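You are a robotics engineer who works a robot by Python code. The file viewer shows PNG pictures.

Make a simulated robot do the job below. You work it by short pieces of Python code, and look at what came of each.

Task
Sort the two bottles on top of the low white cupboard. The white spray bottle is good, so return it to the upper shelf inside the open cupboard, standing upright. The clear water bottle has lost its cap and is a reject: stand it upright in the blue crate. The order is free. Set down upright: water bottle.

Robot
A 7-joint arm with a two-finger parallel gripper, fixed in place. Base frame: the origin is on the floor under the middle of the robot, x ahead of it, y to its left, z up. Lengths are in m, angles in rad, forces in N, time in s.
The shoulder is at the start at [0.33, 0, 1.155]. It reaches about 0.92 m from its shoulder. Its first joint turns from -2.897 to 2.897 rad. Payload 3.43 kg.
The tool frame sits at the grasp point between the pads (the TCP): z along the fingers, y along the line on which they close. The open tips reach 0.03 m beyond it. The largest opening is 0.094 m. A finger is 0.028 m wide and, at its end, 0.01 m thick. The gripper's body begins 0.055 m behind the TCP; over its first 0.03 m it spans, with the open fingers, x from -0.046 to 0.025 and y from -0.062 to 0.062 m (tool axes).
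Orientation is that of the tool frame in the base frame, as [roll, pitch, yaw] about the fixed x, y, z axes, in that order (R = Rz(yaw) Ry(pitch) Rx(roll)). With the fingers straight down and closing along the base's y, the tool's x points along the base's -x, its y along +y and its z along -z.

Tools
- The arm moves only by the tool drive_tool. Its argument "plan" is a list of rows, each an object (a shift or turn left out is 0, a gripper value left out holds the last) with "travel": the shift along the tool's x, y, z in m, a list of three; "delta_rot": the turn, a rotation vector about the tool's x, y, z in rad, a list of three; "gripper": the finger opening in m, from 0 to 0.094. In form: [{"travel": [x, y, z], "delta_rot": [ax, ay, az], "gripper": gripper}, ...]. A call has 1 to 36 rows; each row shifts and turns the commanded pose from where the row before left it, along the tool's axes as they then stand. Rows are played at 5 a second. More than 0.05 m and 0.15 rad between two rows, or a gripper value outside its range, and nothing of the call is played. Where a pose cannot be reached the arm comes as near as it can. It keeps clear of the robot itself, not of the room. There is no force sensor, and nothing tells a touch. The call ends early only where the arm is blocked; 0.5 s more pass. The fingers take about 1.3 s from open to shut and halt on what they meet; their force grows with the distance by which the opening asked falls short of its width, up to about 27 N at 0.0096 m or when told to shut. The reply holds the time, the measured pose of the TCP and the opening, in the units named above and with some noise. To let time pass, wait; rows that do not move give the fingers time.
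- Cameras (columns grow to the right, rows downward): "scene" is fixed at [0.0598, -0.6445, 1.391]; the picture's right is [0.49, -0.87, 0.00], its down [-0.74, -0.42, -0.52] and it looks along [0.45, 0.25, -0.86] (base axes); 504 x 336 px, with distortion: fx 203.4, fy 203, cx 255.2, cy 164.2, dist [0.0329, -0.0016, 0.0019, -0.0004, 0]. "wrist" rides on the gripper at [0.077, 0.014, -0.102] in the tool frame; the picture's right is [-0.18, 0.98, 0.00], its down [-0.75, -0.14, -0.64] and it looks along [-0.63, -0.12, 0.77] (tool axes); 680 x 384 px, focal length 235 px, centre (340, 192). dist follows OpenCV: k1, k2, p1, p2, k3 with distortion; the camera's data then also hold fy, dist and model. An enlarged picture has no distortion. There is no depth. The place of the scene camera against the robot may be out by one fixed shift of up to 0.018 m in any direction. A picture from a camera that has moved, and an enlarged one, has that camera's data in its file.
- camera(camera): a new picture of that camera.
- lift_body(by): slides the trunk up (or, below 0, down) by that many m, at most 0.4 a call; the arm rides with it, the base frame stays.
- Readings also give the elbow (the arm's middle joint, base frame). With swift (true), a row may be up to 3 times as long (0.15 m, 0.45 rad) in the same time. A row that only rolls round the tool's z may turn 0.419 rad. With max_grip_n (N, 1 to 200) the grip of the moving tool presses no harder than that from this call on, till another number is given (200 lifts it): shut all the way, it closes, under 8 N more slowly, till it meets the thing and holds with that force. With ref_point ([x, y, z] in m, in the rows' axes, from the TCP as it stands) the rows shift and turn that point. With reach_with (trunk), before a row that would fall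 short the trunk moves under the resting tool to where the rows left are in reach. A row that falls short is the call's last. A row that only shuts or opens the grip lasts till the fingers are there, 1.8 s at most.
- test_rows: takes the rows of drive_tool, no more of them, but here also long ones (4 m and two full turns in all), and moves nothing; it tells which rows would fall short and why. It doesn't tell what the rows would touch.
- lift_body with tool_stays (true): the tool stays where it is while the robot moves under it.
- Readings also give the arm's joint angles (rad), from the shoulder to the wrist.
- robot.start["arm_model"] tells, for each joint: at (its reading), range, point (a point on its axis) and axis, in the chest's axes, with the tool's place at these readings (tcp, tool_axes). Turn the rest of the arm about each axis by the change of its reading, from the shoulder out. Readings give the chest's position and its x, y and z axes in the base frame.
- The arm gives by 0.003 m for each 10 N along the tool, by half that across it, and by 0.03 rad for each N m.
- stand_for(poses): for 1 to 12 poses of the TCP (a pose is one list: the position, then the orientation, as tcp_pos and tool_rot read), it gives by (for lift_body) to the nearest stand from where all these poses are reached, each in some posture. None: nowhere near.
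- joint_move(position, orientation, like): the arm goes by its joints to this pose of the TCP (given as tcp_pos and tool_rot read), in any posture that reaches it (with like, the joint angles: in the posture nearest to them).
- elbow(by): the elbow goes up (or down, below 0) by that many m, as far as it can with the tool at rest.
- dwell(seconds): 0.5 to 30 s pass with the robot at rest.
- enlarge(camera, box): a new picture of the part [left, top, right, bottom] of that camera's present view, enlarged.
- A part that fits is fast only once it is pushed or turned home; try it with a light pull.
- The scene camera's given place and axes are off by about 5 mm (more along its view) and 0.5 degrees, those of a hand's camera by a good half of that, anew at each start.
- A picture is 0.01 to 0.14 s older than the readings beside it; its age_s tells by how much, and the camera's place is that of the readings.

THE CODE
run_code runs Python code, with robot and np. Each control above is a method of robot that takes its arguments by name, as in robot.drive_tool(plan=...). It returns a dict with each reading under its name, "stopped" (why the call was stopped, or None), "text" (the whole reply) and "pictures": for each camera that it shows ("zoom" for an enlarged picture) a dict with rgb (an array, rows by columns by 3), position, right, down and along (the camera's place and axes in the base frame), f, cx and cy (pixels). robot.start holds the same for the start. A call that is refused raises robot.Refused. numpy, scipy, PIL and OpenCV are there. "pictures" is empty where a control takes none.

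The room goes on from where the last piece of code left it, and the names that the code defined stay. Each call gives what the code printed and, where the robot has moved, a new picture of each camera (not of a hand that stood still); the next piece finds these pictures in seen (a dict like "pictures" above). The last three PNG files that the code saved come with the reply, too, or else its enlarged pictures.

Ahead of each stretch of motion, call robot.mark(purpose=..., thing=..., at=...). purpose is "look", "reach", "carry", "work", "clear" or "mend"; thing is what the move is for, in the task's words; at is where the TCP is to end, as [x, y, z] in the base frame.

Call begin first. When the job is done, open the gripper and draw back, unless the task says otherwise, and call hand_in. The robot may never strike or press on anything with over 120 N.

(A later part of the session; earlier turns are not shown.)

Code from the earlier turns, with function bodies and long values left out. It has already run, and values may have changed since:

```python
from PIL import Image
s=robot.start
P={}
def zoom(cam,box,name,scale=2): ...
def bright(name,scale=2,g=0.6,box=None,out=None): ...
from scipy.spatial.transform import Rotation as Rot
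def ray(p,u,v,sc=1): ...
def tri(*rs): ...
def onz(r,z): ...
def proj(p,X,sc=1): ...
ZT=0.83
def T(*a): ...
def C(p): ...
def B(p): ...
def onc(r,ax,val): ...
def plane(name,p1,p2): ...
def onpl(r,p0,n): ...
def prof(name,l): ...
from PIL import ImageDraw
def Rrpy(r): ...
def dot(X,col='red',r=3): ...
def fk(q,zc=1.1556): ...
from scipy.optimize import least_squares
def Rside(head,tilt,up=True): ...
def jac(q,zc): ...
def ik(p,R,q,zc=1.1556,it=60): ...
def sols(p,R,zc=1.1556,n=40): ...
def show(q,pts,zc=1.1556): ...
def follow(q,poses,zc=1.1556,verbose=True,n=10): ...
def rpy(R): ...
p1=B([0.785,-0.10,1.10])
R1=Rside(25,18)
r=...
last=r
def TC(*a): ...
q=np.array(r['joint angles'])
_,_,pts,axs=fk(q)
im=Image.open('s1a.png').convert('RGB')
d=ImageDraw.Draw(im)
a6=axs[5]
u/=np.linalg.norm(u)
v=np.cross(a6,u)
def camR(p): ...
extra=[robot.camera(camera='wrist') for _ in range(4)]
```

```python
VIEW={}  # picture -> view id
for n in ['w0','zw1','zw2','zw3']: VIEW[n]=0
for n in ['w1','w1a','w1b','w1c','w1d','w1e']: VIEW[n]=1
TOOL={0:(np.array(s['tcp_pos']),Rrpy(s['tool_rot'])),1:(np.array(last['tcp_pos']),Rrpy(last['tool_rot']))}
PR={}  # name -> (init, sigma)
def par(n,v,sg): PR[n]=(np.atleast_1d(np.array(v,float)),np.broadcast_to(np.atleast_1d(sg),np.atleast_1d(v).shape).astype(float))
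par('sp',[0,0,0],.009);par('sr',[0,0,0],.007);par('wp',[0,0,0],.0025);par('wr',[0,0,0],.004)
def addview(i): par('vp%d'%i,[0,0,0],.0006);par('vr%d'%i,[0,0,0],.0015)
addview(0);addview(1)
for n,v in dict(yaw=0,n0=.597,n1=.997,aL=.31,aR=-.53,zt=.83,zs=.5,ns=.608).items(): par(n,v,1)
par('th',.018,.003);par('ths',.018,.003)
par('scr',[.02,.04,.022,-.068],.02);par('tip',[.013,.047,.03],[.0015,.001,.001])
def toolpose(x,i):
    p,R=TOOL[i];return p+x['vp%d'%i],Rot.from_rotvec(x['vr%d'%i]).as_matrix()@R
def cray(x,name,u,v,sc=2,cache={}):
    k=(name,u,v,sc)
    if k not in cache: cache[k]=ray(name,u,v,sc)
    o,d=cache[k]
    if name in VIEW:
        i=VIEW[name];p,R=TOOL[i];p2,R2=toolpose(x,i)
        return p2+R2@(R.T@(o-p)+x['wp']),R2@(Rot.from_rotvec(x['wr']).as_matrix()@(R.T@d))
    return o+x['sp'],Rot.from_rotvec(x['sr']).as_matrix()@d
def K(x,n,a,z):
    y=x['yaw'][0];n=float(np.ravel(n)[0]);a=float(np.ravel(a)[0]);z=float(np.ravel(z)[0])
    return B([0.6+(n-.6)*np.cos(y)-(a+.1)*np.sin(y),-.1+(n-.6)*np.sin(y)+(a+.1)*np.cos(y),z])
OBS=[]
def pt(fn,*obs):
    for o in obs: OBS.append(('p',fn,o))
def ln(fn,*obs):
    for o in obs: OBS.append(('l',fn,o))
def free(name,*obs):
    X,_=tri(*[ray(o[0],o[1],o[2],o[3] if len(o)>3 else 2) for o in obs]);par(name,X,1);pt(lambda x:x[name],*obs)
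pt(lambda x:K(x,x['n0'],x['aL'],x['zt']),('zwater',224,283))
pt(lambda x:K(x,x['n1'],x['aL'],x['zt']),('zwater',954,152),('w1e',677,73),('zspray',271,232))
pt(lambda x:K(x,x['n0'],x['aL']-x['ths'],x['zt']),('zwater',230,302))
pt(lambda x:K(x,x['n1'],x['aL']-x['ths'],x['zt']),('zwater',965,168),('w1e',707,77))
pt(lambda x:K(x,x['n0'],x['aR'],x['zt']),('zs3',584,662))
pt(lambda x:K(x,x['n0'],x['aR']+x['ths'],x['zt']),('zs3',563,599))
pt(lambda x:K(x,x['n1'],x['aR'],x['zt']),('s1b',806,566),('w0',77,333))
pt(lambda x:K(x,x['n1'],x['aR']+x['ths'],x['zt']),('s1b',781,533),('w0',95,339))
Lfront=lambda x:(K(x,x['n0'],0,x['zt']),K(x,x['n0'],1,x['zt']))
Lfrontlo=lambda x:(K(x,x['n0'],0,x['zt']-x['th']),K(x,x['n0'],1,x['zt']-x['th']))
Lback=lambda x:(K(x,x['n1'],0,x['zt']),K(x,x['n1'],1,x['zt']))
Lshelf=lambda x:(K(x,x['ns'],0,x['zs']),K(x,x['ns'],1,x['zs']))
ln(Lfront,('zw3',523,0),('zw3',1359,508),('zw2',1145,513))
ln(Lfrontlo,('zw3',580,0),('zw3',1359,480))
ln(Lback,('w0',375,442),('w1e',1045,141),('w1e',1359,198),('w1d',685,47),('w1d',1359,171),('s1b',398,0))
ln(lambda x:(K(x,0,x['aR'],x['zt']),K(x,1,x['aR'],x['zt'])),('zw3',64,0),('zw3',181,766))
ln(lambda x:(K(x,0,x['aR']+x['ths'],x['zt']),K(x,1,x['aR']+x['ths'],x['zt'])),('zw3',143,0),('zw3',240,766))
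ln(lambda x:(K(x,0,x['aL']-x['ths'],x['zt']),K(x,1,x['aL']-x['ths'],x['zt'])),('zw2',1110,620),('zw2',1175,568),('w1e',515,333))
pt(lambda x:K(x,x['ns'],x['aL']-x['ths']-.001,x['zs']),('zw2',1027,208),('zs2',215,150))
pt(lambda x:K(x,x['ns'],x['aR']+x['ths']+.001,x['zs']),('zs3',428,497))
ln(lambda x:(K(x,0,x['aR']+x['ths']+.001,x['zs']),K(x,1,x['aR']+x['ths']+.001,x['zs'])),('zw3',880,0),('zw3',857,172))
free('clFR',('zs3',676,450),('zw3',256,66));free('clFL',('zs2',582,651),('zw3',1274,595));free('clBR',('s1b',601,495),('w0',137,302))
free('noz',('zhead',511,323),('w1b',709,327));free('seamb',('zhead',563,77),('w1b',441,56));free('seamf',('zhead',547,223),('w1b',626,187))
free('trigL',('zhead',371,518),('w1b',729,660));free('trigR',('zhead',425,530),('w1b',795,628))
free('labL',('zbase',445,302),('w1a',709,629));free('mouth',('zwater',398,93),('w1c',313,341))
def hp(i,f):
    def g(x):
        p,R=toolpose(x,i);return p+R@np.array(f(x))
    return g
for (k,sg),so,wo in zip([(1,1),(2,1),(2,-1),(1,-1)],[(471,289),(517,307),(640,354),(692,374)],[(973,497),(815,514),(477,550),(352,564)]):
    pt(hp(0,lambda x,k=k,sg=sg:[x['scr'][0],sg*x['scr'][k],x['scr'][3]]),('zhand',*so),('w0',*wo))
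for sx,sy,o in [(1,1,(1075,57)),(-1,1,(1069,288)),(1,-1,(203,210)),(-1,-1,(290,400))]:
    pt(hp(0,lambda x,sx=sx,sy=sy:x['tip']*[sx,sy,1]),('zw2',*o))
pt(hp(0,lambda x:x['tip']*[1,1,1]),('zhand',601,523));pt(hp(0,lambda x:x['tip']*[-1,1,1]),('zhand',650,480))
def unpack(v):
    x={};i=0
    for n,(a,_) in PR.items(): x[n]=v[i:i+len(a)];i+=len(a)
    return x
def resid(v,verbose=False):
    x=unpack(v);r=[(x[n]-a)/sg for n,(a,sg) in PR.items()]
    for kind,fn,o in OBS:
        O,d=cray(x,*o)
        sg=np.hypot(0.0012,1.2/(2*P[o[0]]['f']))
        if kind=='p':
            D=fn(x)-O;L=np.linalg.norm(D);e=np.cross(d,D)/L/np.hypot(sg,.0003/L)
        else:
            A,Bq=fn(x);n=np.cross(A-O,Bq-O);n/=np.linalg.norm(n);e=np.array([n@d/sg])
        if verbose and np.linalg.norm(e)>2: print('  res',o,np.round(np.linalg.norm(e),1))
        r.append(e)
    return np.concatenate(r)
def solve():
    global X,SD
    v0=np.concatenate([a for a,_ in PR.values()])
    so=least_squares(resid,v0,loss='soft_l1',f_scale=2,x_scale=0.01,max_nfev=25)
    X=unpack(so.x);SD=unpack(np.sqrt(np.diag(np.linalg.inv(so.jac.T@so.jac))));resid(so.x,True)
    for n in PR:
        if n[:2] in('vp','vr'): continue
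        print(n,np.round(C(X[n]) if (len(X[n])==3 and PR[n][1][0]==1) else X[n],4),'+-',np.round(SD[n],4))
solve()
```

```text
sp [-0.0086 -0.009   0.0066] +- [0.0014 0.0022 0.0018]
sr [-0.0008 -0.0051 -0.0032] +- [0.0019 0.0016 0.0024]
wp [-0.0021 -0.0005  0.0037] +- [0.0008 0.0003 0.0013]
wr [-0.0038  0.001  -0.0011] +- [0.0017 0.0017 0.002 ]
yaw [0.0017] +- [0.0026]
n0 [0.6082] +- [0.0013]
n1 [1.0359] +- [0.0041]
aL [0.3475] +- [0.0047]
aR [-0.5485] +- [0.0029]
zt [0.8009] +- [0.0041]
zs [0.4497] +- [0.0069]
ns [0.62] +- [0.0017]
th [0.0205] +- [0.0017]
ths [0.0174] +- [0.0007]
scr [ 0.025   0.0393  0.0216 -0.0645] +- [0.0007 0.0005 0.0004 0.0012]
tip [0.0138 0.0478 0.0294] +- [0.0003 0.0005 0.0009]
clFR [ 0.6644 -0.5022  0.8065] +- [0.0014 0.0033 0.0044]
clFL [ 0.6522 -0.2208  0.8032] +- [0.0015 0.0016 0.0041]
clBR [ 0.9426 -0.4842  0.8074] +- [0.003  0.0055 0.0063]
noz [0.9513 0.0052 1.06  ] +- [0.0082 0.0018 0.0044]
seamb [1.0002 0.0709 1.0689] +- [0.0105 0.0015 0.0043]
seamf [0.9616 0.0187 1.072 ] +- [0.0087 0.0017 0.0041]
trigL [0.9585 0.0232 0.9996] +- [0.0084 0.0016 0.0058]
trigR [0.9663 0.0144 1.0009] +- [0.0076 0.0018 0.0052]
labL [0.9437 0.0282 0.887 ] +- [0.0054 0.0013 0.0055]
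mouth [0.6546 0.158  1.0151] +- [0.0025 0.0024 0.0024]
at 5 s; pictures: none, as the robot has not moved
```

```python
zoom('scene',[310,62,380,122],'s1c');bright('s1c',g=0.5)
zoom('wrist',[295,135,375,192],'w1f');bright('w1f',g=0.8)
```

```text
s1c 1129.5 -241.7 564.7 (332, 504, 3)
w1f 1583.9 373.7 384.0 (384, 680, 3)
at 5 s; pictures: s1c.png, w1f.png
```

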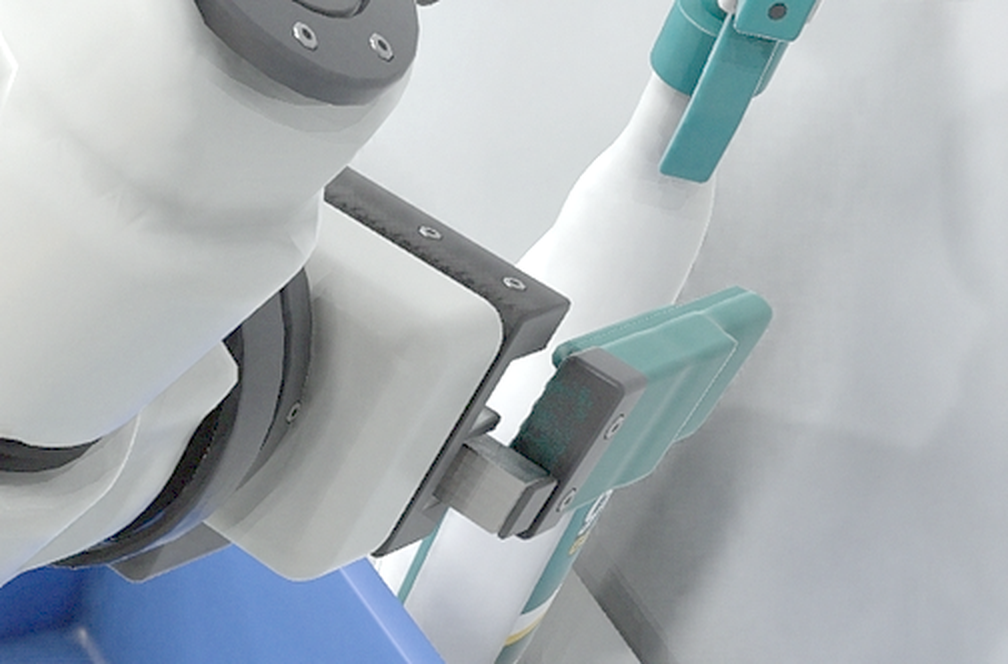

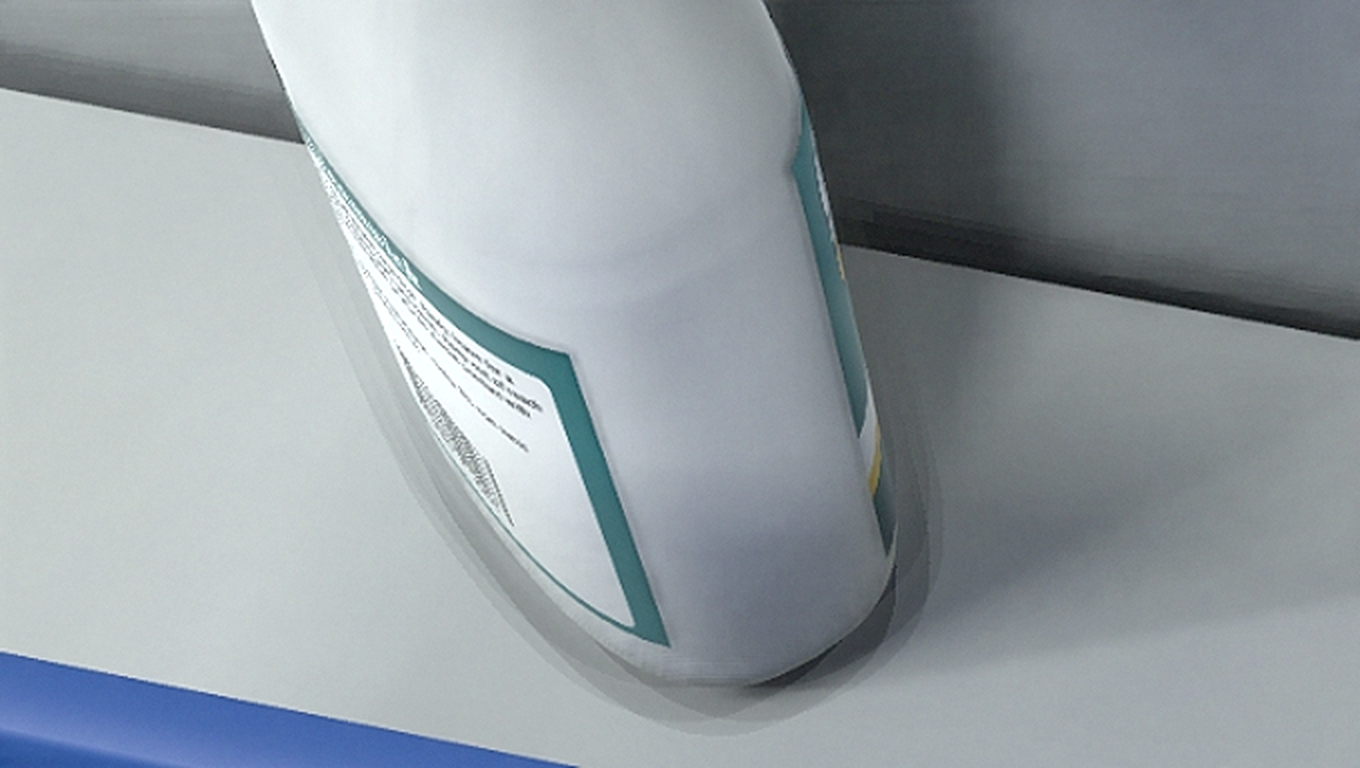

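```python
VIEW['w1f']=1
pt(hp(1,lambda x:[x['scr'][0],x['scr'][2],x['scr'][3]]),('s1c',429,232))
pt(hp(1,lambda x:[x['scr'][0],x['scr'][1],x['scr'][3]]),('s1c',513,283))
par('fs',[.008,.068,-.048],.02)
pt(hp(0,lambda x:x['fs']*[1,-1,1]),('zhand',818,420));pt(hp(0,lambda x:x['fs']*[-1,-1,1]),('zhand',851,389))
pt(hp(1,lambda x:x['fs']*[1,1,1]),('s1c',614,427));pt(hp(1,lambda x:x['fs']*[-1,1,1]),('s1c',566,499))
# replace free bottle points by a symmetric model
drop={('zhead',511,323),('w1b',709,327),('zhead',563,77),('w1b',441,56),('zhead',547,223),('w1b',626,187),('zhead',371,518),('w1b',729,660),('zhead',425,530),('w1b',795,628),('zbase',445,302),('w1a',709,629)}
OBS[:]=[o for o in OBS if o[2] not in drop]
for n in ['noz','seamb','seamf','trigL','trigR','labL']: PR.pop(n)
par('bot',[.975,.04,np.radians(54)],2)  # collar axis n,a and heading (away from nozzle)
def BP(x,fw,lf,h):
    n,a,hd=x['bot'];return B([n+fw*np.cos(hd)-lf*np.sin(hd),a+fw*np.sin(hd)+lf*np.cos(hd),x['zt'][0]+h])
par('noz',[-.05,.26],2);par('seamb',[.03,.27],2);par('seamf',[-.035,.27],2);par('trig',[-.035,.006,.2],2);par('lab',[-.035,.018,.09,.015],2)
pt(lambda x:BP(x,x['noz'][0],0,x['noz'][1]),('zhead',511,323),('w1b',709,327))
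pt(lambda x:BP(x,x['seamb'][0],0,x['seamb'][1]),('zhead',563,77),('w1b',441,56))
pt(lambda x:BP(x,x['seamf'][0],0,x['seamf'][1]),('zhead',547,223),('w1b',626,187))
pt(lambda x:BP(x,*x['trig']),('zhead',371,518),('w1b',729,660))
pt(lambda x:BP(x,*(x['trig']*[1,-1,1])),('zhead',425,530),('w1b',795,628))
pt(lambda x:BP(x,x['lab'][0],x['lab'][1],x['lab'][2]),('zbase',445,302),('w1f',569,354))
pt(lambda x:BP(x,x['lab'][0],x['lab'][1],x['lab'][3]),('w1f',669,646))
pt(lambda x:BP(x,x['lab'][0],-x['lab'][1],x['lab'][2]),('zbase',617,308),('w1f',791,170))
pt(lambda x:BP(x,x['lab'][0],-x['lab'][1],x['lab'][3]),('zbase',484,562),('w1f',887,555))
# collar: left silhouette at radius rc
par('rc',.0165,.004)
def collar(name,sg):
    def f(x):
        O,_=cray(x,name,0,0);c0=BP(x,0,0,0.2);d=c0-O;l=np.cross([0,0,1],d);l/=np.linalg.norm(l)
        return c0+sg*l*x['rc'][0],c0+sg*l*x['rc'][0]+[0,0,1]
    return f
ln(collar('w1b',1),('w1b',510,440),('w1b',540,520));ln(collar('zhead',1),('zhead',360,368),('zhead',385,314));ln(collar('zhead',-1),('zhead',520,368),('zhead',500,408))
solve()
```

```text
res ('zbase', 445, 302) 2.4
  res ('w1f', 569, 354) 6.0
  res ('w1f', 669, 646) 4.2
  res ('zbase', 617, 308) 4.9
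  res ('w1f', 791, 170) 2.9
  res ('w1f', 887, 555) 5.1
sp [-0.0088 -0.0107  0.0078] +- [0.0011 0.0014 0.0011]
sr [-0.0006 -0.0041 -0.002 ] +- [0.0017 0.0013 0.0021]
wp [-0.0021 -0.0005  0.0034] +- [0.0007 0.0003 0.001 ]
wr [-0.004   0.002  -0.0019] +- [0.0016 0.0014 0.0018]
yaw [0.0029] +- [0.0023]
n0 [0.6088] +- [0.0012]
n1 [1.0383] +- [0.0035]
aL [0.3493] +- [0.0041]
aR [-0.5507] +- [0.0021]
zt [0.7989] +- [0.0035]
zs [0.4462] +- [0.006]
ns [0.6203] +- [0.0017]
th [0.0206] +- [0.0017]
ths [0.0174] +- [0.0007]
scr [ 0.0248  0.0395  0.0216 -0.0647] +- [0.0005 0.0004 0.0003 0.001 ]
tip [0.0139 0.0478 0.0294] +- [0.0002 0.0004 0.0009]
clFR [ 0.6658 -0.504   0.8046] +- [0.0013 0.0026 0.0039]
clFL [ 0.6532 -0.2213  0.8012] +- [0.0015 0.0013 0.0036]
clBR [ 0.9453 -0.4856  0.8053] +- [0.003  0.0049 0.0059]
mouth [0.6547 0.1574 1.0152] +- [0.0022 0.0022 0.0022]
fs [ 0.0076  0.0633 -0.0491] +- [0.0004 0.0008 0.0009]
bot [0.9867 0.0518 0.9471] +- [0.0046 0.004  0.0259]
noz [-0.0549  0.2592] +- [0.0058 0.0037]
seamb [0.0233 0.2703] +- [0.0032 0.0043]
seamf [-0.0389  0.272 ] +- [0.0048 0.0036]
trig [-0.0406  0.0061  0.2013] +- [0.0048 0.0004 0.0039]
lab [-0.0394  0.0189  0.0873  0.0062] +- [0.0046 0.0004 0.0049 0.005 ]
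rc [0.0164] +- [0.0004]
at 5 s; pictures: none, as the robot has not moved
```

```python
drop={('zbase',617,308),('w1f',791,170),('zbase',484,562),('w1f',887,555)}
OBS[:]=[o for o in OBS if o[2] not in drop]
par('lab2',[-.035,-.018,.09,.015],2)
pt(lambda x:BP(x,x['lab2'][0],x['lab2'][1],x['lab2'][2]),('zbase',617,308),('w1f',791,170))
pt(lambda x:BP(x,x['lab2'][0],x['lab2'][1],x['lab2'][3]),('zbase',484,562),('w1f',887,555))
solve()
def cr_(name,u,v,sc=2): return cray(X,name,u,v,sc)
zt=X['zt'][0]
for n,(u,v) in dict(FL=(779,313),BL=(946,273),BR=(1077,450),FR=(876,512)).items(): print(n,C(onz(cr_('s0',u,v,3),zt+.128)))
print('crate FL top inner',TC(cr_('zwater',478,443),cr_('zw2',712,578)))
print('crate FR top inner',TC(cr_('zs2',662,396),cr_('zw2',3,278)))
print('crate floor BL',TC(cr_('zwater',848,558),cr_('zw2',500,625),cr_('w1e',1000,566)))
print('door',TC(cr_('s0',368,285,3),cr_('w0',1348,150)))
print('base',[C(onz(cr_('w1f',u,v),zt)) for u,v in [(560,603),(680,682),(760,686),(850,635),(893,570)]])
```

```text
sp [-0.0089 -0.0111  0.0077] +- [0.0011 0.0015 0.0011]
sr [ 0.0003 -0.0041 -0.002 ] +- [0.0018 0.0013 0.0021]
wp [-0.002  -0.0005  0.0033] +- [0.0007 0.0003 0.001 ]
wr [-0.004   0.0021 -0.0019] +- [0.0016 0.0014 0.0018]
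yaw [0.0027] +- [0.0023]
n0 [0.6087] +- [0.0012]
n1 [1.0381] +- [0.0035]
aL [0.3494] +- [0.0041]
aR [-0.5505] +- [0.0021]
zt [0.799] +- [0.0035]
zs [0.4466] +- [0.006]
ns [0.62] +- [0.0017]
th [0.0206] +- [0.0017]
ths [0.0175] +- [0.0007]
scr [ 0.0247  0.0395  0.0217 -0.0647] +- [0.0005 0.0005 0.0003 0.001 ]
tip [0.0139 0.0479 0.0294] +- [0.0002 0.0004 0.0009]
clFR [ 0.6656 -0.5039  0.8047] +- [0.0013 0.0026 0.0039]
clFL [ 0.653  -0.2212  0.8013] +- [0.0015 0.0013 0.0036]
clBR [ 0.9448 -0.4855  0.8055] +- [0.003  0.0049 0.0059]
mouth [0.6546 0.1572 1.0153] +- [0.0022 0.0022 0.0022]
fs [ 0.0076  0.0634 -0.0491] +- [0.0004 0.0008 0.0009]
bot [0.9905 0.0552 0.9335] +- [0.005  0.0044 0.0265]
noz [-0.0589  0.2586] +- [0.0065 0.004 ]
seamb [0.0236 0.2681] +- [0.0034 0.0045]
seamf [-0.0423  0.2711] +- [0.0054 0.0038]
trig [-0.044   0.0061  0.2   ] +- [0.0054 0.0004 0.0043]
lab [-0.0508  0.021   0.0889  0.0198] +- [0.0075 0.0016 0.0055 0.0069]
rc [0.0164] +- [0.0004]
lab2 [-0.0541 -0.0147  0.1012  0.0151] +- [0.0063 0.0016 0.0043 0.0048]
FL [0.6546 0.0713 0.927 ]
BL [0.8589 0.0823 0.927 ]
BR [ 0.8725 -0.1824  0.927 ]
FR [ 0.6666 -0.1951  0.927 ]
crate FL top inner (array([0.6593, 0.0584, 0.9305]), array([0.0002, 0.0002]))
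crate FR top inner (array([ 0.6742, -0.191 ,  0.9322]), array([0.0009, 0.0009]))
crate floor BL (array([0.8463, 0.0655, 0.808 ]), array([0.001 , 0.0013, 0.001 ]))
door (array([0.1703, 0.3558, 0.8411]), array([0.0011, 0.0011]))
base [array([0.9575, 0.056 , 0.799 ]), array([0.9487, 0.0315, 0.799 ]), array([0.9513, 0.019 , 0.799 ]), array([0.9638, 0.0087, 0.799 ]), array([0.977 , 0.0064, 0.799 ])]
at 5 s; pictures: none, as the robot has not moved
```

```python
ax=C(BP(X,0,0,0));cam=C(cr_('zspray',0,0)[0]); vd=ax-cam; vd[2]=0; vd/=np.linalg.norm(vd); sd=np.array([vd[1],-vd[0],0])
for l in ([(404,412),(420,375),(445,337),(468,316),(483,287),(510,260),(522,238),(529,220),(530,205),(548,170)],[(528,425),(538,372),(555,335),(566,295),(597,232),(610,203)]):
    print([ (round(float(Xx[2]-zt),3),round(float((Xx-ax)@sd),4)) for Xx in [onpl(cr_('zspray',u,v),ax,vd) for u,v in l]])
qn=np.array(last['joint angles'])
for zc in (1.1556,1.11,1.07):
  for hd in (30,35,40,45,50):
    Rg=Rside(hd,7);pg=B([.988,.053,.981])-Rg[:,2]*.006
    q=qn.copy()
    q=follow(q,[(pg-Rg[:,2]*.08+[0,0,.02],Rg),(pg,Rg)],zc,False)
    p_,R_,_,_=fk(q,zc);print(zc,hd,'err %.4f'%np.linalg.norm(p_-pg),end=' ');show(q,None,zc)
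    if zc>1.15: print('   stand',robot.stand_for(poses=[pg.tolist()+rpy(Rg)])['text'])
```

```text
[(0.077, -0.0314), (0.103, -0.0315), (0.129, -0.0276), (0.144, -0.0213), (0.161, -0.0205), (0.179, -0.0141), (0.191, -0.0133), (0.2, -0.014), (0.207, -0.0165), (0.225, -0.0157)]
[(0.095, 0.0309), (0.126, 0.0226), (0.149, 0.0215), (0.17, 0.0173), (0.204, 0.0166), (0.219, 0.0158)]
1.1556 30 err 0.0000 [ 0.98  1.7   2.33  0.82 -0.68 -1.31  1.17] el [0.59 0.14 1.18] fe [ 0.826 -0.07   1.066] wr [ 0.807 -0.052  1.007]
   stand by: -0.1
1.1556 35 err 0.0000 [ 1.03  1.66  2.31  0.68 -0.71 -1.35  1.22] el [0.59 0.12 1.16] fe [ 0.835 -0.081  1.067] wr [ 0.816 -0.067  1.007]
   stand by: -0.1
1.1556 40 err 0.0000 [ 1.1   1.6   2.3   0.49 -0.74 -1.36  1.3 ] el [0.58 0.09 1.14] fe [ 0.845 -0.09   1.068] wr [ 0.828 -0.082  1.007]
   stand by: -0.1
1.1556 45 err 0.0000 [ 1.19  1.46  1.66  0.18 -0.16 -1.36  1.47] el [0.56 0.05 1.11] fe [ 0.85  -0.094  1.07 ] wr [ 0.84  -0.095  1.007]
   stand by: None
1.1556 50 err 0.0066 [ 1.31  1.21 -0.17  0.52  1.57 -1.34  1.75] el [0.55 0.06 1.06] fe [ 0.844 -0.089  1.071] wr [ 0.848 -0.103  1.008]
   stand by: None
1.11 30 err 0.0000 [ 0.95  1.79  2.3   0.89 -0.71 -1.33  1.21] el [0.59 0.15 1.17] fe [ 0.824 -0.068  1.067] wr [ 0.807 -0.052  1.007]
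1.11 35 err 0.0000 [ 1.    1.75  2.3   0.76 -0.75 -1.37  1.26] el [0.59 0.13 1.15] fe [ 0.834 -0.079  1.068] wr [ 0.816 -0.067  1.007]
1.11 40 err 0.0000 [ 1.06  1.7   2.29  0.59 -0.77 -1.4   1.32] el [0.58 0.1  1.13] fe [ 0.844 -0.089  1.069] wr [ 0.828 -0.082  1.007]
1.11 45 err 0.0000 [ 1.15  1.61  2.27  0.34 -0.78 -1.4   1.42] el [0.57 0.07 1.1 ] fe [ 0.852 -0.096  1.07 ] wr [ 0.84  -0.095  1.007]
1.11 50 err 0.0000 [ 1.2   1.36  0.46  0.37  0.98 -1.46  1.71] el [0.57 0.07 1.06] fe [ 0.852 -0.096  1.07 ] wr [ 0.853 -0.107  1.007]
1.07 30 err 0.0000 [ 0.93  1.86  2.28  0.92 -0.74 -1.33  1.26] el [0.59 0.15 1.15] fe [ 0.823 -0.065  1.068] wr [ 0.807 -0.052  1.007]
1.07 35 err 0.0000 [ 0.98  1.82  2.28  0.79 -0.77 -1.38  1.3 ] el [0.59 0.13 1.14] fe [ 0.832 -0.077  1.069] wr [ 0.816 -0.067  1.007]
1.07 40 err 0.0000 [ 1.04  1.77  2.28  0.64 -0.79 -1.42  1.36] el [0.58 0.11 1.12] fe [ 0.842 -0.087  1.069] wr [ 0.828 -0.082  1.007]
1.07 45 err 0.0000 [ 1.12  1.7   2.27  0.42 -0.8  -1.43  1.44] el [0.57 0.08 1.09] fe [ 0.851 -0.095  1.07 ] wr [ 0.84  -0.095  1.007]
1.07 50 err 0.0000 [ 1.16  1.5   1.02  0.29  0.43 -1.5   1.66] el [0.57 0.07 1.06] fe [ 0.854 -0.098  1.071] wr [ 0.853 -0.107  1.007]
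at 5 s; pictures: scene, wrist
```

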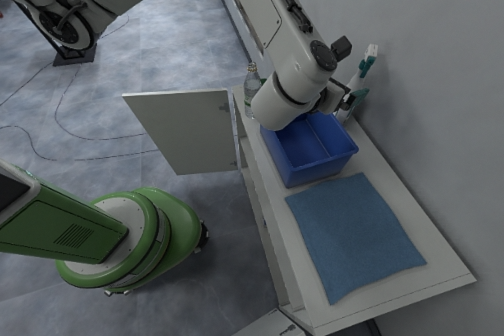

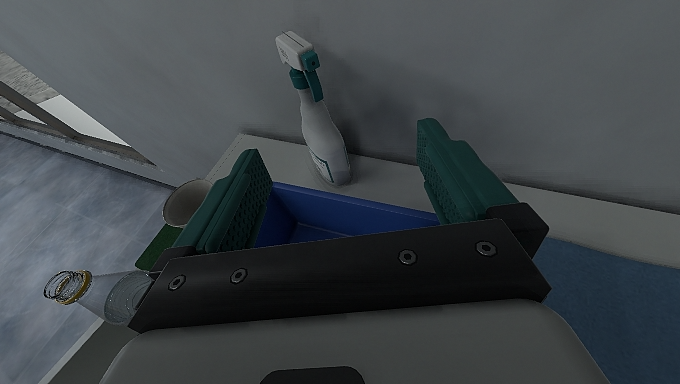

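```python
from scipy.interpolate import PchipInterpolator, CubicSpline
CMD=[p1.copy(),R1.copy()]
def make(wps,vmax=0.035,wmax=0.10,vend=None,vstart=None,acc=0.012,spline=False):
    """wps: list of (pos base, R, grip or None); smooth path from the commanded pose"""
    ps=[CMD[0]]+[np.array(w[0]) for w in wps];Rs=[CMD[1]]+[w[1] for w in wps]
    rv=np.array([Rot.from_matrix(R@Rs[0].T).as_rotvec() for R in Rs]);ps=np.array(ps)
    seg=[max(np.linalg.norm(ps[i+1]-ps[i]),Rot.from_matrix(Rs[i+1]@Rs[i].T).magnitude()*vmax/wmax,1e-4) for i in range(len(wps))]
    u=np.r_[0,np.cumsum(seg)]
    pc=np.array([C(p) for p in ps])
    fp=PchipInterpolator(u,pc);fr=PchipInterpolator(u,rv)
    uu=np.linspace(0,u[-1],800);pp=fp(uu);rr=fr(uu)
    ds=np.maximum(np.linalg.norm(np.diff(pp,axis=0),axis=1),np.linalg.norm(np.diff(rr,axis=0),axis=1)*vmax/wmax)+1e-9
    S=np.r_[0,np.cumsum(ds)];sm=(S[1:]+S[:-1])/2
    v=np.minimum(vmax,np.minimum(np.sqrt((vstart or .004)**2+2*acc*sm),np.sqrt((vend or .003)**2+2*acc*.6*(S[-1]-sm))))
    Tt=np.r_[0,np.cumsum(ds/v)];n=int(np.ceil(Tt[-1]))
    ui=np.interp(np.linspace(0,Tt[-1],n+1)[1:],Tt,uu)
    rows=[];poses=[];p0,R0=CMD
    for x in ui:
        p=B(fp(x));R=Rot.from_rotvec(fr(x)).as_matrix()@Rs[0]
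        row={'travel':(R0.T@(p-p0)).tolist(),'delta_rot':Rot.from_matrix(R0.T@R).as_rotvec().tolist()}
        g=wps[min(np.searchsorted(u,x-1e-9)-1,len(wps)-1)][2]
        if g is not None: row['gripper']=g
        rows.append(row);poses.append((p,R));p0,R0=p,R
    return rows,poses
def go(rows,poses,**kw):
    global last
    last=robot.drive_tool(plan=rows,**kw);print(last['text'])
    CMD[0],CMD[1]=poses[-1]
    p=np.array(last['tcp_pos']);R=Rrpy(last['tool_rot'])
    print('C tcp',C(p),'err',C(p-CMD[0]),'rot err (tool)',Rot.from_matrix(CMD[1].T@R).as_rotvec(),'elbow',C(last['elbow']))
    return last
Rg=Rside(38,7);pg=B([.988,.053,.977])-Rg[:,2]*.006
ppre=pg-Rg[:,2]*.08+[0,0,.005]
rows,poses=make([(ppre,Rg,0.07)])
rows2=rows+[{'travel':(Rg.T@(pg-ppre)).tolist()}]
t=robot.test_rows(plan=rows2);print(len(rows),t['text'])
```

```text
9 every row is in reach
at 5 s; pictures: scene, wrist
```

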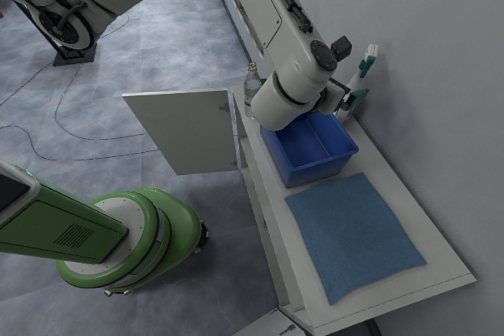

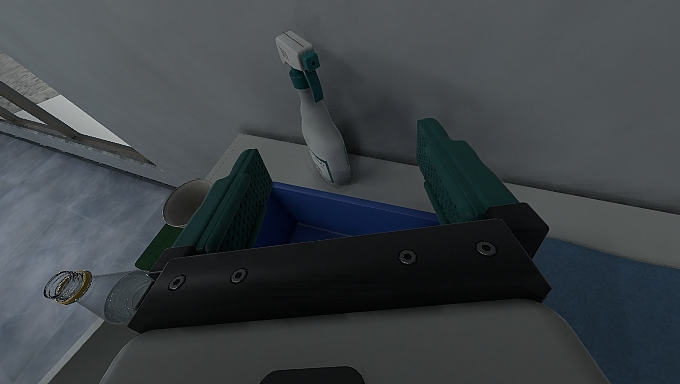

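```python
ppre=pg-Rg[:,2]*.105+[0,0,.012]
rows,poses=make([(ppre,Rg,0.072)])
robot.mark(purpose='reach',thing='white spray bottle',at=pg.tolist())
go(rows,poses);
```

```text
time_s: 7.7
tcp_pos: [0.6271, -0.6478, 1.0025]
tool_rot: [-3.13, -1.448, -0.131]
opening: 0.072
joint angles: [1.08, 1.737, 2.232, 0.92, -0.737, -1.651, 1.164]
elbow: [0.4778, -0.339, 1.1905]
joints allow a turn about the tool's z of: [1.92, -5.061]
trunk travel left (down, up): [-0.35, 0.26]
chest position: [0.3301, -0.0003, 1.1555]
chest axes: [[1.0, 0.0, -0.0001], [0.0, 1.0, 0.0002], [0.0001, -0.0002, 1.0]]
C tcp [ 0.9015 -0.0146  1.0025] err [ 0.0003  0.0002 -0.    ] rot err (tool) [ 0.0028 -0.0006  0.0011] elbow [0.5776 0.0981 1.1905]
at 8 s; pictures: scene, wrist
```

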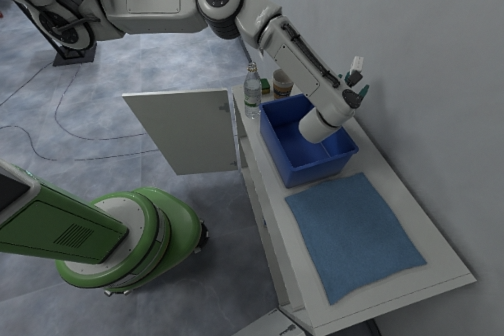

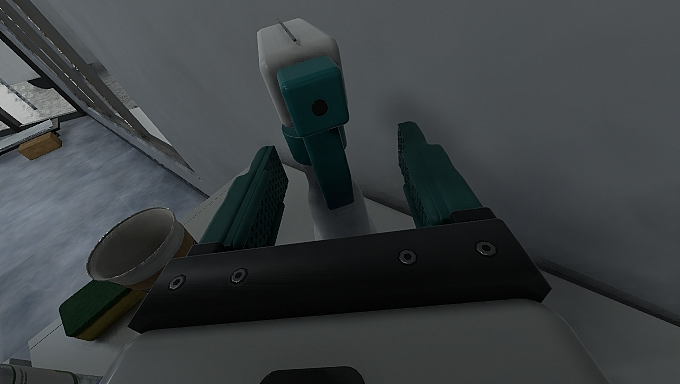

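```python
def newview(i,names):
    TOOL[i]=(np.array(last['tcp_pos']),Rrpy(last['tool_rot']));addview(i)
    for n in names: VIEW[n]=i
P['w2']=seen['wrist'];P['s2']=seen['scene']
newview(2,['w2','w2a','w2b','w2c'])
zoom('wrist',[230,10,420,240],'w2a');bright('w2a')
zoom('wrist',[0,170,260,384],'w2b');bright('w2b')
zoom('scene',[290,40,400,160],'s2a');bright('s2a')
```

```text
w2a 392.5 365.0 303.9 (384, 680, 3)
w2b 421.9 610.1 39.5 (384, 680, 3)
s2a 566.7 5.1 343.4 (332, 504, 3)
at 8 s; pictures: w2a.png, w2b.png, s2a.png
```

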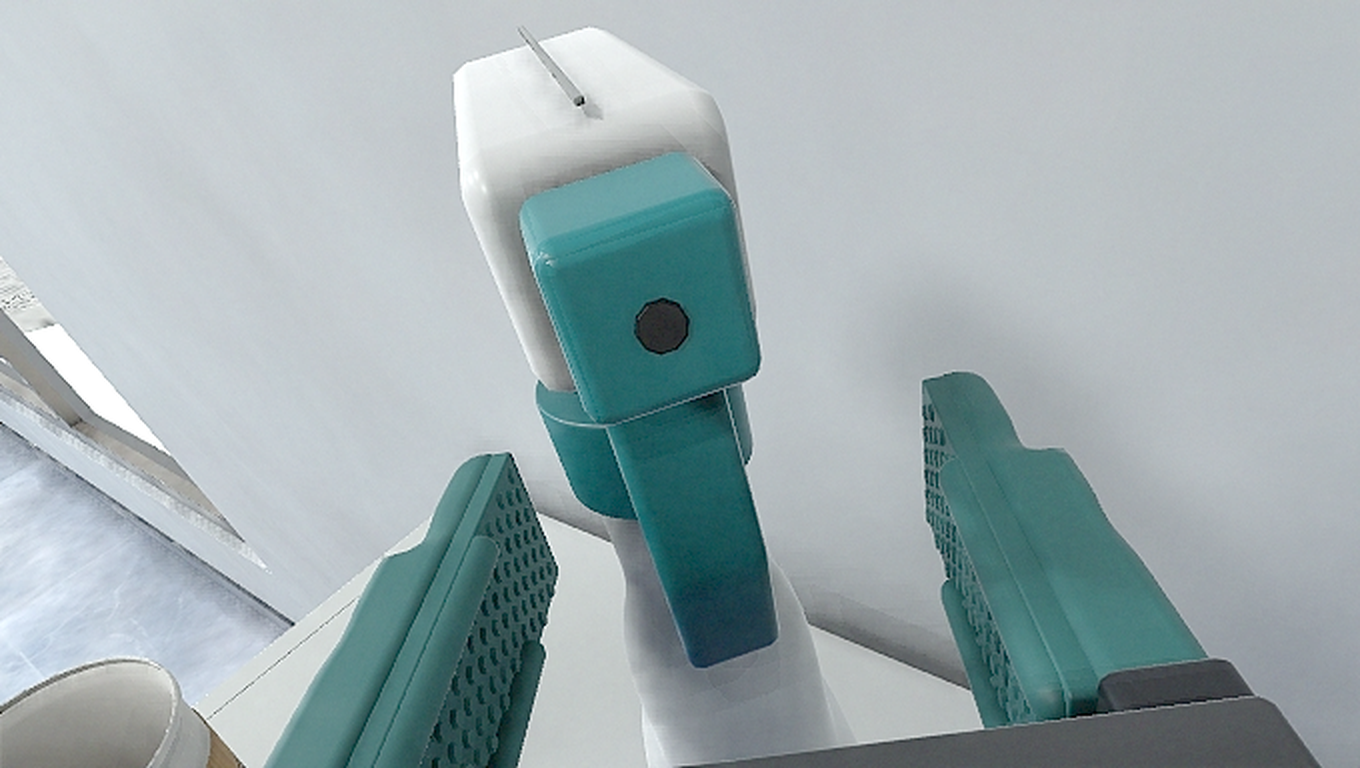

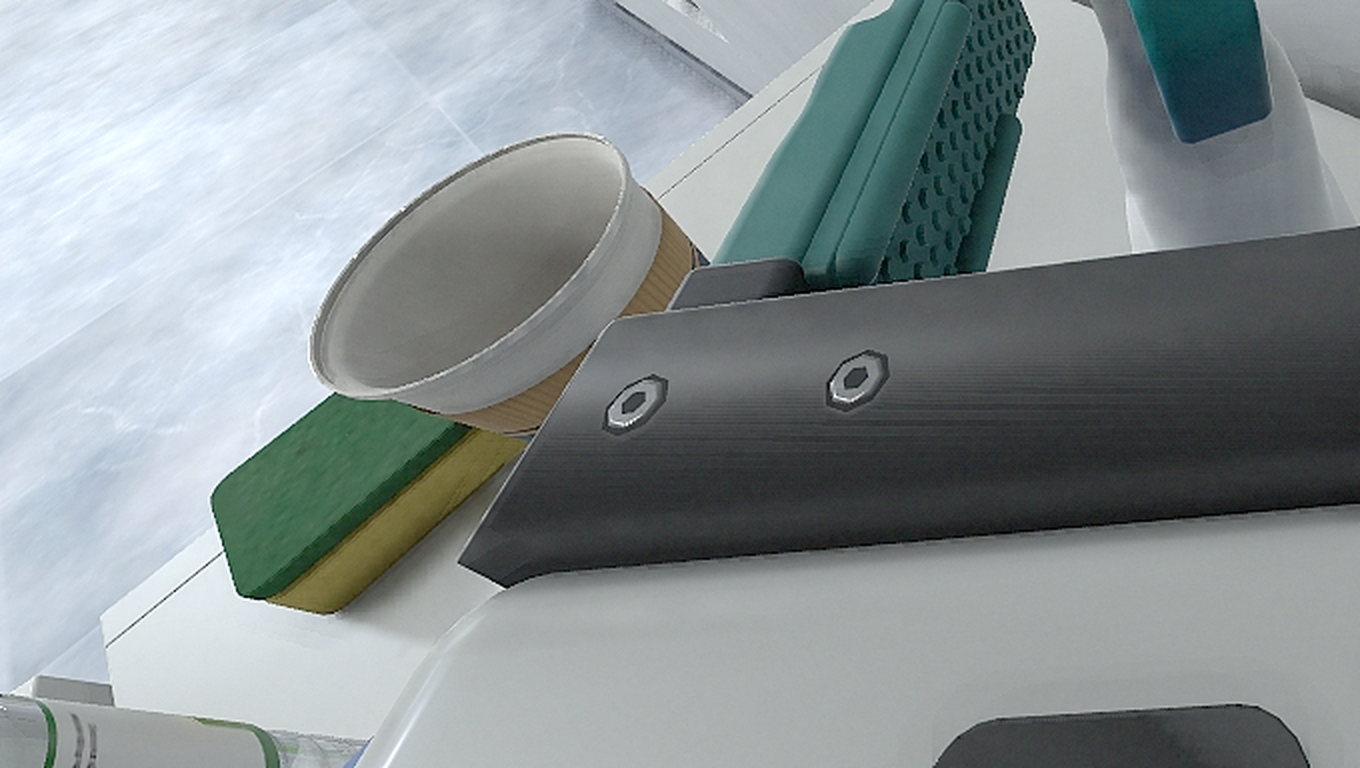

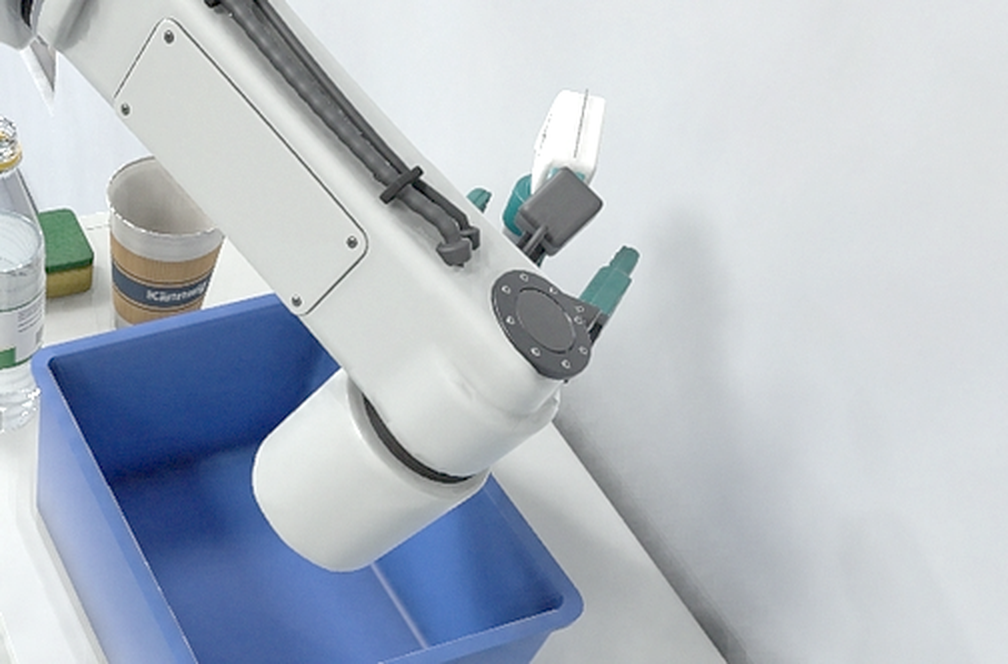

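```python
pt(lambda x:BP(x,x['noz'][0],0,x['noz'][1]),('w2a',662,325))
pt(lambda x:BP(x,x['seamb'][0],0,x['seamb'][1]),('w2a',520,28))
pt(lambda x:BP(x,x['seamf'][0],0,x['seamf'][1]),('w2a',580,100))
pt(lambda x:BP(x,*x['trig']),('w2a',697,667))
pt(lambda x:BP(x,*(x['trig']*[1,-1,1])),('w2a',777,639))
ln(collar('w2a',1),('w2a',541,415),('w2a',575,492));ln(collar('w2a',-1),('w2a',744,392),('w2a',751,448))
pt(lambda x:K(x,x['n0'],x['aL'],x['zt']),('w2b',101,615))
pt(lambda x:K(x,x['n0'],x['aL']-x['ths'],x['zt']),('w2b',106,647))
ln(lambda x:(K(x,0,x['aL']-x['ths'],x['zt']),K(x,1,x['aL']-x['ths'],x['zt'])),('w2b',221,552),('w2b',660,197),('w2b',818,68))
ln(Lback,('w2a',812,626),('w2a',968,689),('w2a',541,513),('w2',679,325,1))
solve()
zt=X['zt'][0]
print('crate FL top inner',TC(cr_('zwater',478,443),cr_('zw2',712,578)))
```

```text
res ('zwater', 224, 283) 3.2
  res ('zwater', 230, 302) 2.6
  res ('zwater', 965, 168) 2.8
  res ('w1e', 515, 333) 2.6
  res ('w0', 973, 497) 2.5
  res ('w0', 815, 514) 2.1
  res ('zhand', 650, 480) 2.8
  res ('s1c', 429, 232) 9.4
  res ('s1c', 513, 283) 9.0
  res ('zhead', 511, 323) 3.5
  res ('zhead', 563, 77) 7.1
  res ('w1b', 441, 56) 2.1
  res ('zhead', 547, 223) 3.4
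  res ('w1b', 626, 187) 4.1
  res ('w1b', 729, 660) 12.7
  res ('zhead', 425, 530) 2.3
  res ('w1b', 795, 628) 12.4
  res ('zbase', 445, 302) 2.9
  res ('zhead', 500, 408) 2.1
  res ('w2a', 662, 325) 2.1
  res ('w2a', 697, 667) 3.0
  res ('w2a', 777, 639) 2.7
  res ('w2b', 101, 615) 7.1
  res ('w2b', 106, 647) 7.9
  res ('w2b', 221, 552) 7.2
  res ('w2b', 818, 68) 3.5
  res ('w2a', 812, 626) 19.0
  res ('w2a', 968, 689) 25.7
  res ('w2a', 541, 513) 7.4
  res ('w2', 679, 325, 1) 26.3
sp [ 0.0001  0.0081 -0.0103] +- [0.0012 0.0017 0.0019]
sr [-0.0062 -0.0141 -0.0031] +- [0.0021 0.0024 0.0025]
wp [-0.0029 -0.0012  0.0098] +- [0.0009 0.0003 0.0015]
wr [-0.003  -0.0107 -0.005 ] +- [0.0019 0.003  0.0022]
yaw [-0.0014] +- [0.0026]
n0 [0.6033] +- [0.0014]
n1 [1.0137] +- [0.0037]
aL [0.334] +- [0.0046]
aR [-0.5227] +- [0.0022]
zt [0.8168] +- [0.0033]
zs [0.4801] +- [0.0056]
ns [0.617] +- [0.0022]
th [0.0187] +- [0.0016]
ths [0.0172] +- [0.0007]
scr [ 0.0268  0.0365  0.02   -0.061 ] +- [0.0007 0.0005 0.0004 0.0014]
tip [0.0135 0.0463 0.0304] +- [0.0003 0.0005 0.001 ]
clFR [ 0.6552 -0.4781  0.8237] +- [0.0016 0.0027 0.0038]
clFL [ 0.6432 -0.2128  0.8223] +- [0.0018 0.0014 0.0035]
clBR [ 0.9173 -0.4609  0.8276] +- [0.0033 0.0048 0.0057]
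mouth [0.6456 0.1521 1.0166] +- [0.0038 0.0028 0.0025]
fs [ 0.0073  0.0539 -0.0429] +- [0.0004 0.001  0.0013]
bot [0.9109 0.0022 0.9412] +- [0.0026 0.0026 0.0088]
noz [-0.0383  0.2742] +- [0.0019 0.003 ]
seamb [0.0256 0.2796] +- [0.0025 0.0028]
seamf [-0.0266  0.2852] +- [0.0019 0.0028]
trig [-0.0368  0.0049  0.2304] +- [0.002  0.0003 0.0032]
lab [0.0102 0.0049 0.0965 0.0349] +- [0.006  0.0017 0.006  0.0076]
rc [0.0138] +- [0.0003]
lab2 [ 0.0085 -0.0279  0.1062  0.0275] +- [0.0045 0.0015 0.0041 0.0047]
crate FL top inner (array([0.6482, 0.0494, 0.9448]), array([0.0008, 0.0008]))
at 8 s; pictures: none, as the robot has not moved
```

```python
print('raw wrist-wrist noz',TC(ray('w1b',709,327,2),ray('w2a',662,325,2)))
print('trigL',TC(ray('w1b',729,660,2),ray('w2a',697,667,2)))
print('seamb',TC(ray('w1b',441,56,2),ray('w2a',520,28,2)))
print('cam2',C(P['w2a']['position']))
for z in (0.8,0.83): print(z,[C(onz(ray('w2a',u,v,2),z)) for u,v in [(812,626),(968,689),(541,513)]],C(onz(ray('w2',679,325,1),z)),C(onz(ray('w2b',101,615,2),z)))
def solve(loss='linear',nf=12,show_=True):
    global X,SD
    v0=np.concatenate([X[n] if n in X and len(X[n])==len(a) else a for n,(a,_) in PR.items()])
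    so=least_squares(resid,v0,loss=loss,f_scale=2,x_scale='jac',max_nfev=nf)
    X=unpack(so.x);SD=unpack(np.sqrt(np.diag(np.linalg.inv(so.jac.T@so.jac))));resid(so.x,True);print('cost',so.cost,so.status)
    for n in PR:
        if n[:2] in('vp','vr'): continue
        print(n,np.round(C(X[n]) if (len(X[n])==3 and PR[n][1][0]==1) else X[n],4),'+-',np.round(SD[n],4))
solve()
```

```text
raw wrist-wrist noz (array([ 0.8943, -0.0283,  1.0742]), array([0.0198, 0.0198]))
trigL (array([ 0.8287, -0.0813,  1.1097]), array([0.0125, 0.0125]))
seamb (array([0.9666, 0.0593, 1.0732]), array([0.0139, 0.0139]))
cam2 [ 0.8376 -0.083   1.0906]
0.8 [array([1.0344, 0.0816, 0.8   ]), array([1.0354, 0.0008, 0.8   ]), array([1.0343, 0.2825, 0.8   ])] [ 1.0381 -0.2555  0.8   ] [0.5996 0.3508 0.8   ]
0.83 [array([1.0141, 0.0646, 0.83  ]), array([ 1.015 , -0.0078,  0.83  ]), array([1.014 , 0.2448, 0.83  ])] [ 1.0174 -0.2377  0.83  ] [0.6241 0.306  0.83  ]
  res ('zwater', 224, 283) 4.1
  res ('zwater', 954, 152) 4.5
  res ('w1e', 677, 73) 7.3
  res ('zspray', 271, 232) 4.3
  res ('zwater', 230, 302) 3.6
  res ('zwater', 965, 168) 5.3
  res ('w1e', 707, 77) 7.7
  res ('s1b', 806, 566) 2.0
  res ('s1b', 781, 533) 2.3
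  res ('w0', 95, 339) 2.1
  res ('zw2', 1145, 513) 2.8
  res ('w1e', 1045, 141) 7.0
  res ('w1e', 1359, 198) 7.4
  res ('w1d', 685, 47) 7.0
  res ('w1d', 1359, 171) 5.8
  res ('w1e', 515, 333) 8.7
  res ('zw2', 1027, 208) 3.1
  res ('zs2', 215, 150) 2.0
  res ('zwater', 398, 93) 2.8
  res ('w0', 973, 497) 3.6
  res ('w0', 815, 514) 3.3
  res ('zhand', 692, 374) 2.3
  res ('zw2', 1075, 57) 2.9
  res ('zw2', 1069, 288) 2.1
  res ('zhand', 650, 480) 3.1
  res ('s1c', 429, 232) 9.4
  res ('s1c', 513, 283) 8.1
  res ('zhead', 511, 323) 9.3
  res ('w1b', 709, 327) 9.3
  res ('zhead', 563, 77) 9.4
  res ('w1b', 441, 56) 7.5
  res ('zhead', 547, 223) 10.3
  res ('w1b', 626, 187) 7.3
  res ('zhead', 371, 518) 4.3
  res ('w1b', 729, 660) 11.5
  res ('zhead', 425, 530) 6.2
  res ('w1b', 795, 628) 11.0
  res ('zbase', 445, 302) 4.5
  res ('zhead', 520, 368) 3.7
  res ('zhead', 500, 408) 3.9
  res ('zbase', 617, 308) 3.0
  res ('zbase', 484, 562) 2.1
  res ('w1f', 887, 555) 2.6
  res ('w2a', 662, 325) 9.7
  res ('w2a', 520, 28) 6.9
  res ('w2a', 580, 100) 7.1
  res ('w2a', 697, 667) 5.9
  res ('w2a', 777, 639) 4.8
  res ('w2a', 541, 415) 2.6
  res ('w2a', 751, 448) 3.2
  res ('w2b', 101, 615) 7.6
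  res ('w2b', 106, 647) 8.1
  res ('w2b', 221, 552) 7.0
  res ('w2a', 812, 626) 9.4
  res ('w2a', 968, 689) 12.5
  res ('w2a', 541, 513) 5.1
  res ('w2', 679, 325, 1) 12.3
cost 2313.6381555722132 2
sp [-0.0043 -0.0006 -0.011 ] +- [0.001  0.0012 0.001 ]
sr [-0.016  -0.0131  0.0064] +- [0.0015 0.0012 0.0019]
wp [-0.0015 -0.0019  0.0174] +- [0.0006 0.0002 0.0009]
wr [-0.007  -0.0163 -0.0155] +- [0.0014 0.0013 0.0016]
yaw [0.011] +- [0.002]
n0 [0.6146] +- [0.0009]
n1 [1.0602] +- [0.0022]
aL [0.3713] +- [0.0023]
aR [-0.5454] +- [0.0017]
zt [0.7747] +- [0.0022]
zs [0.4126] +- [0.0038]
ns [0.6313] +- [0.0015]
th [0.0171] +- [0.0016]
ths [0.0176] +- [0.0007]
scr [ 0.0277  0.0363  0.0196 -0.054 ] +- [0.0005 0.0004 0.0003 0.0009]
tip [0.0136 0.0465 0.0382] +- [0.0002 0.0004 0.0007]
clFR [ 0.6738 -0.4952  0.7863] +- [0.0012 0.0023 0.0032]
clFL [ 0.6568 -0.2135  0.7875] +- [0.0014 0.0012 0.0031]
clBR [ 0.9592 -0.4754  0.7847] +- [0.0029 0.0045 0.0055]
mouth [0.6544 0.1737 0.9898] +- [0.0021 0.0022 0.0021]
fs [ 0.0075  0.0564 -0.0369] +- [0.0004 0.0007 0.0008]
bot [0.9178 0.0012 0.8813] +- [0.0012 0.0011 0.0043]
noz [-0.047   0.3083] +- [0.0017 0.0021]
seamb [0.0455 0.3045] +- [0.0022 0.002 ]
seamf [-0.0214  0.3124] +- [0.0016 0.002 ]
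trig [-0.0463  0.0039  0.275 ] +- [0.0013 0.0002 0.0021]
lab [0.0178 0.0013 0.1245 0.0628] +- [0.0042 0.001  0.0046 0.0059]
rc [0.0131] +- [0.0002]
lab2 [ 0.0193 -0.0322  0.1337  0.0535] +- [0.0029 0.001  0.0032 0.0038]
at 8 s; pictures: none, as the robot has not moved
```

```python
zoom('scene',[330,48,385,108],'s2b');bright('s2b',g=0.8)
a=Image.fromarray(P['s1']['rgb']).crop((290,20,420,170)).resize((650,750),Image.LANCZOS);b=Image.fromarray(P['s2']['rgb']).crop((290,20,420,170)).resize((650,750),Image.LANCZOS)
im=Image.new('RGB',(1300,750));im.paste(a,(0,0));im.paste(b,(650,0));im.save('cmp.png')
bright('w2',2)
```

```text
s2b 1134.2 -311.4 642.5 (332, 504, 3)
at 8 s; pictures: s2b.png, cmp.png, w2.png
```

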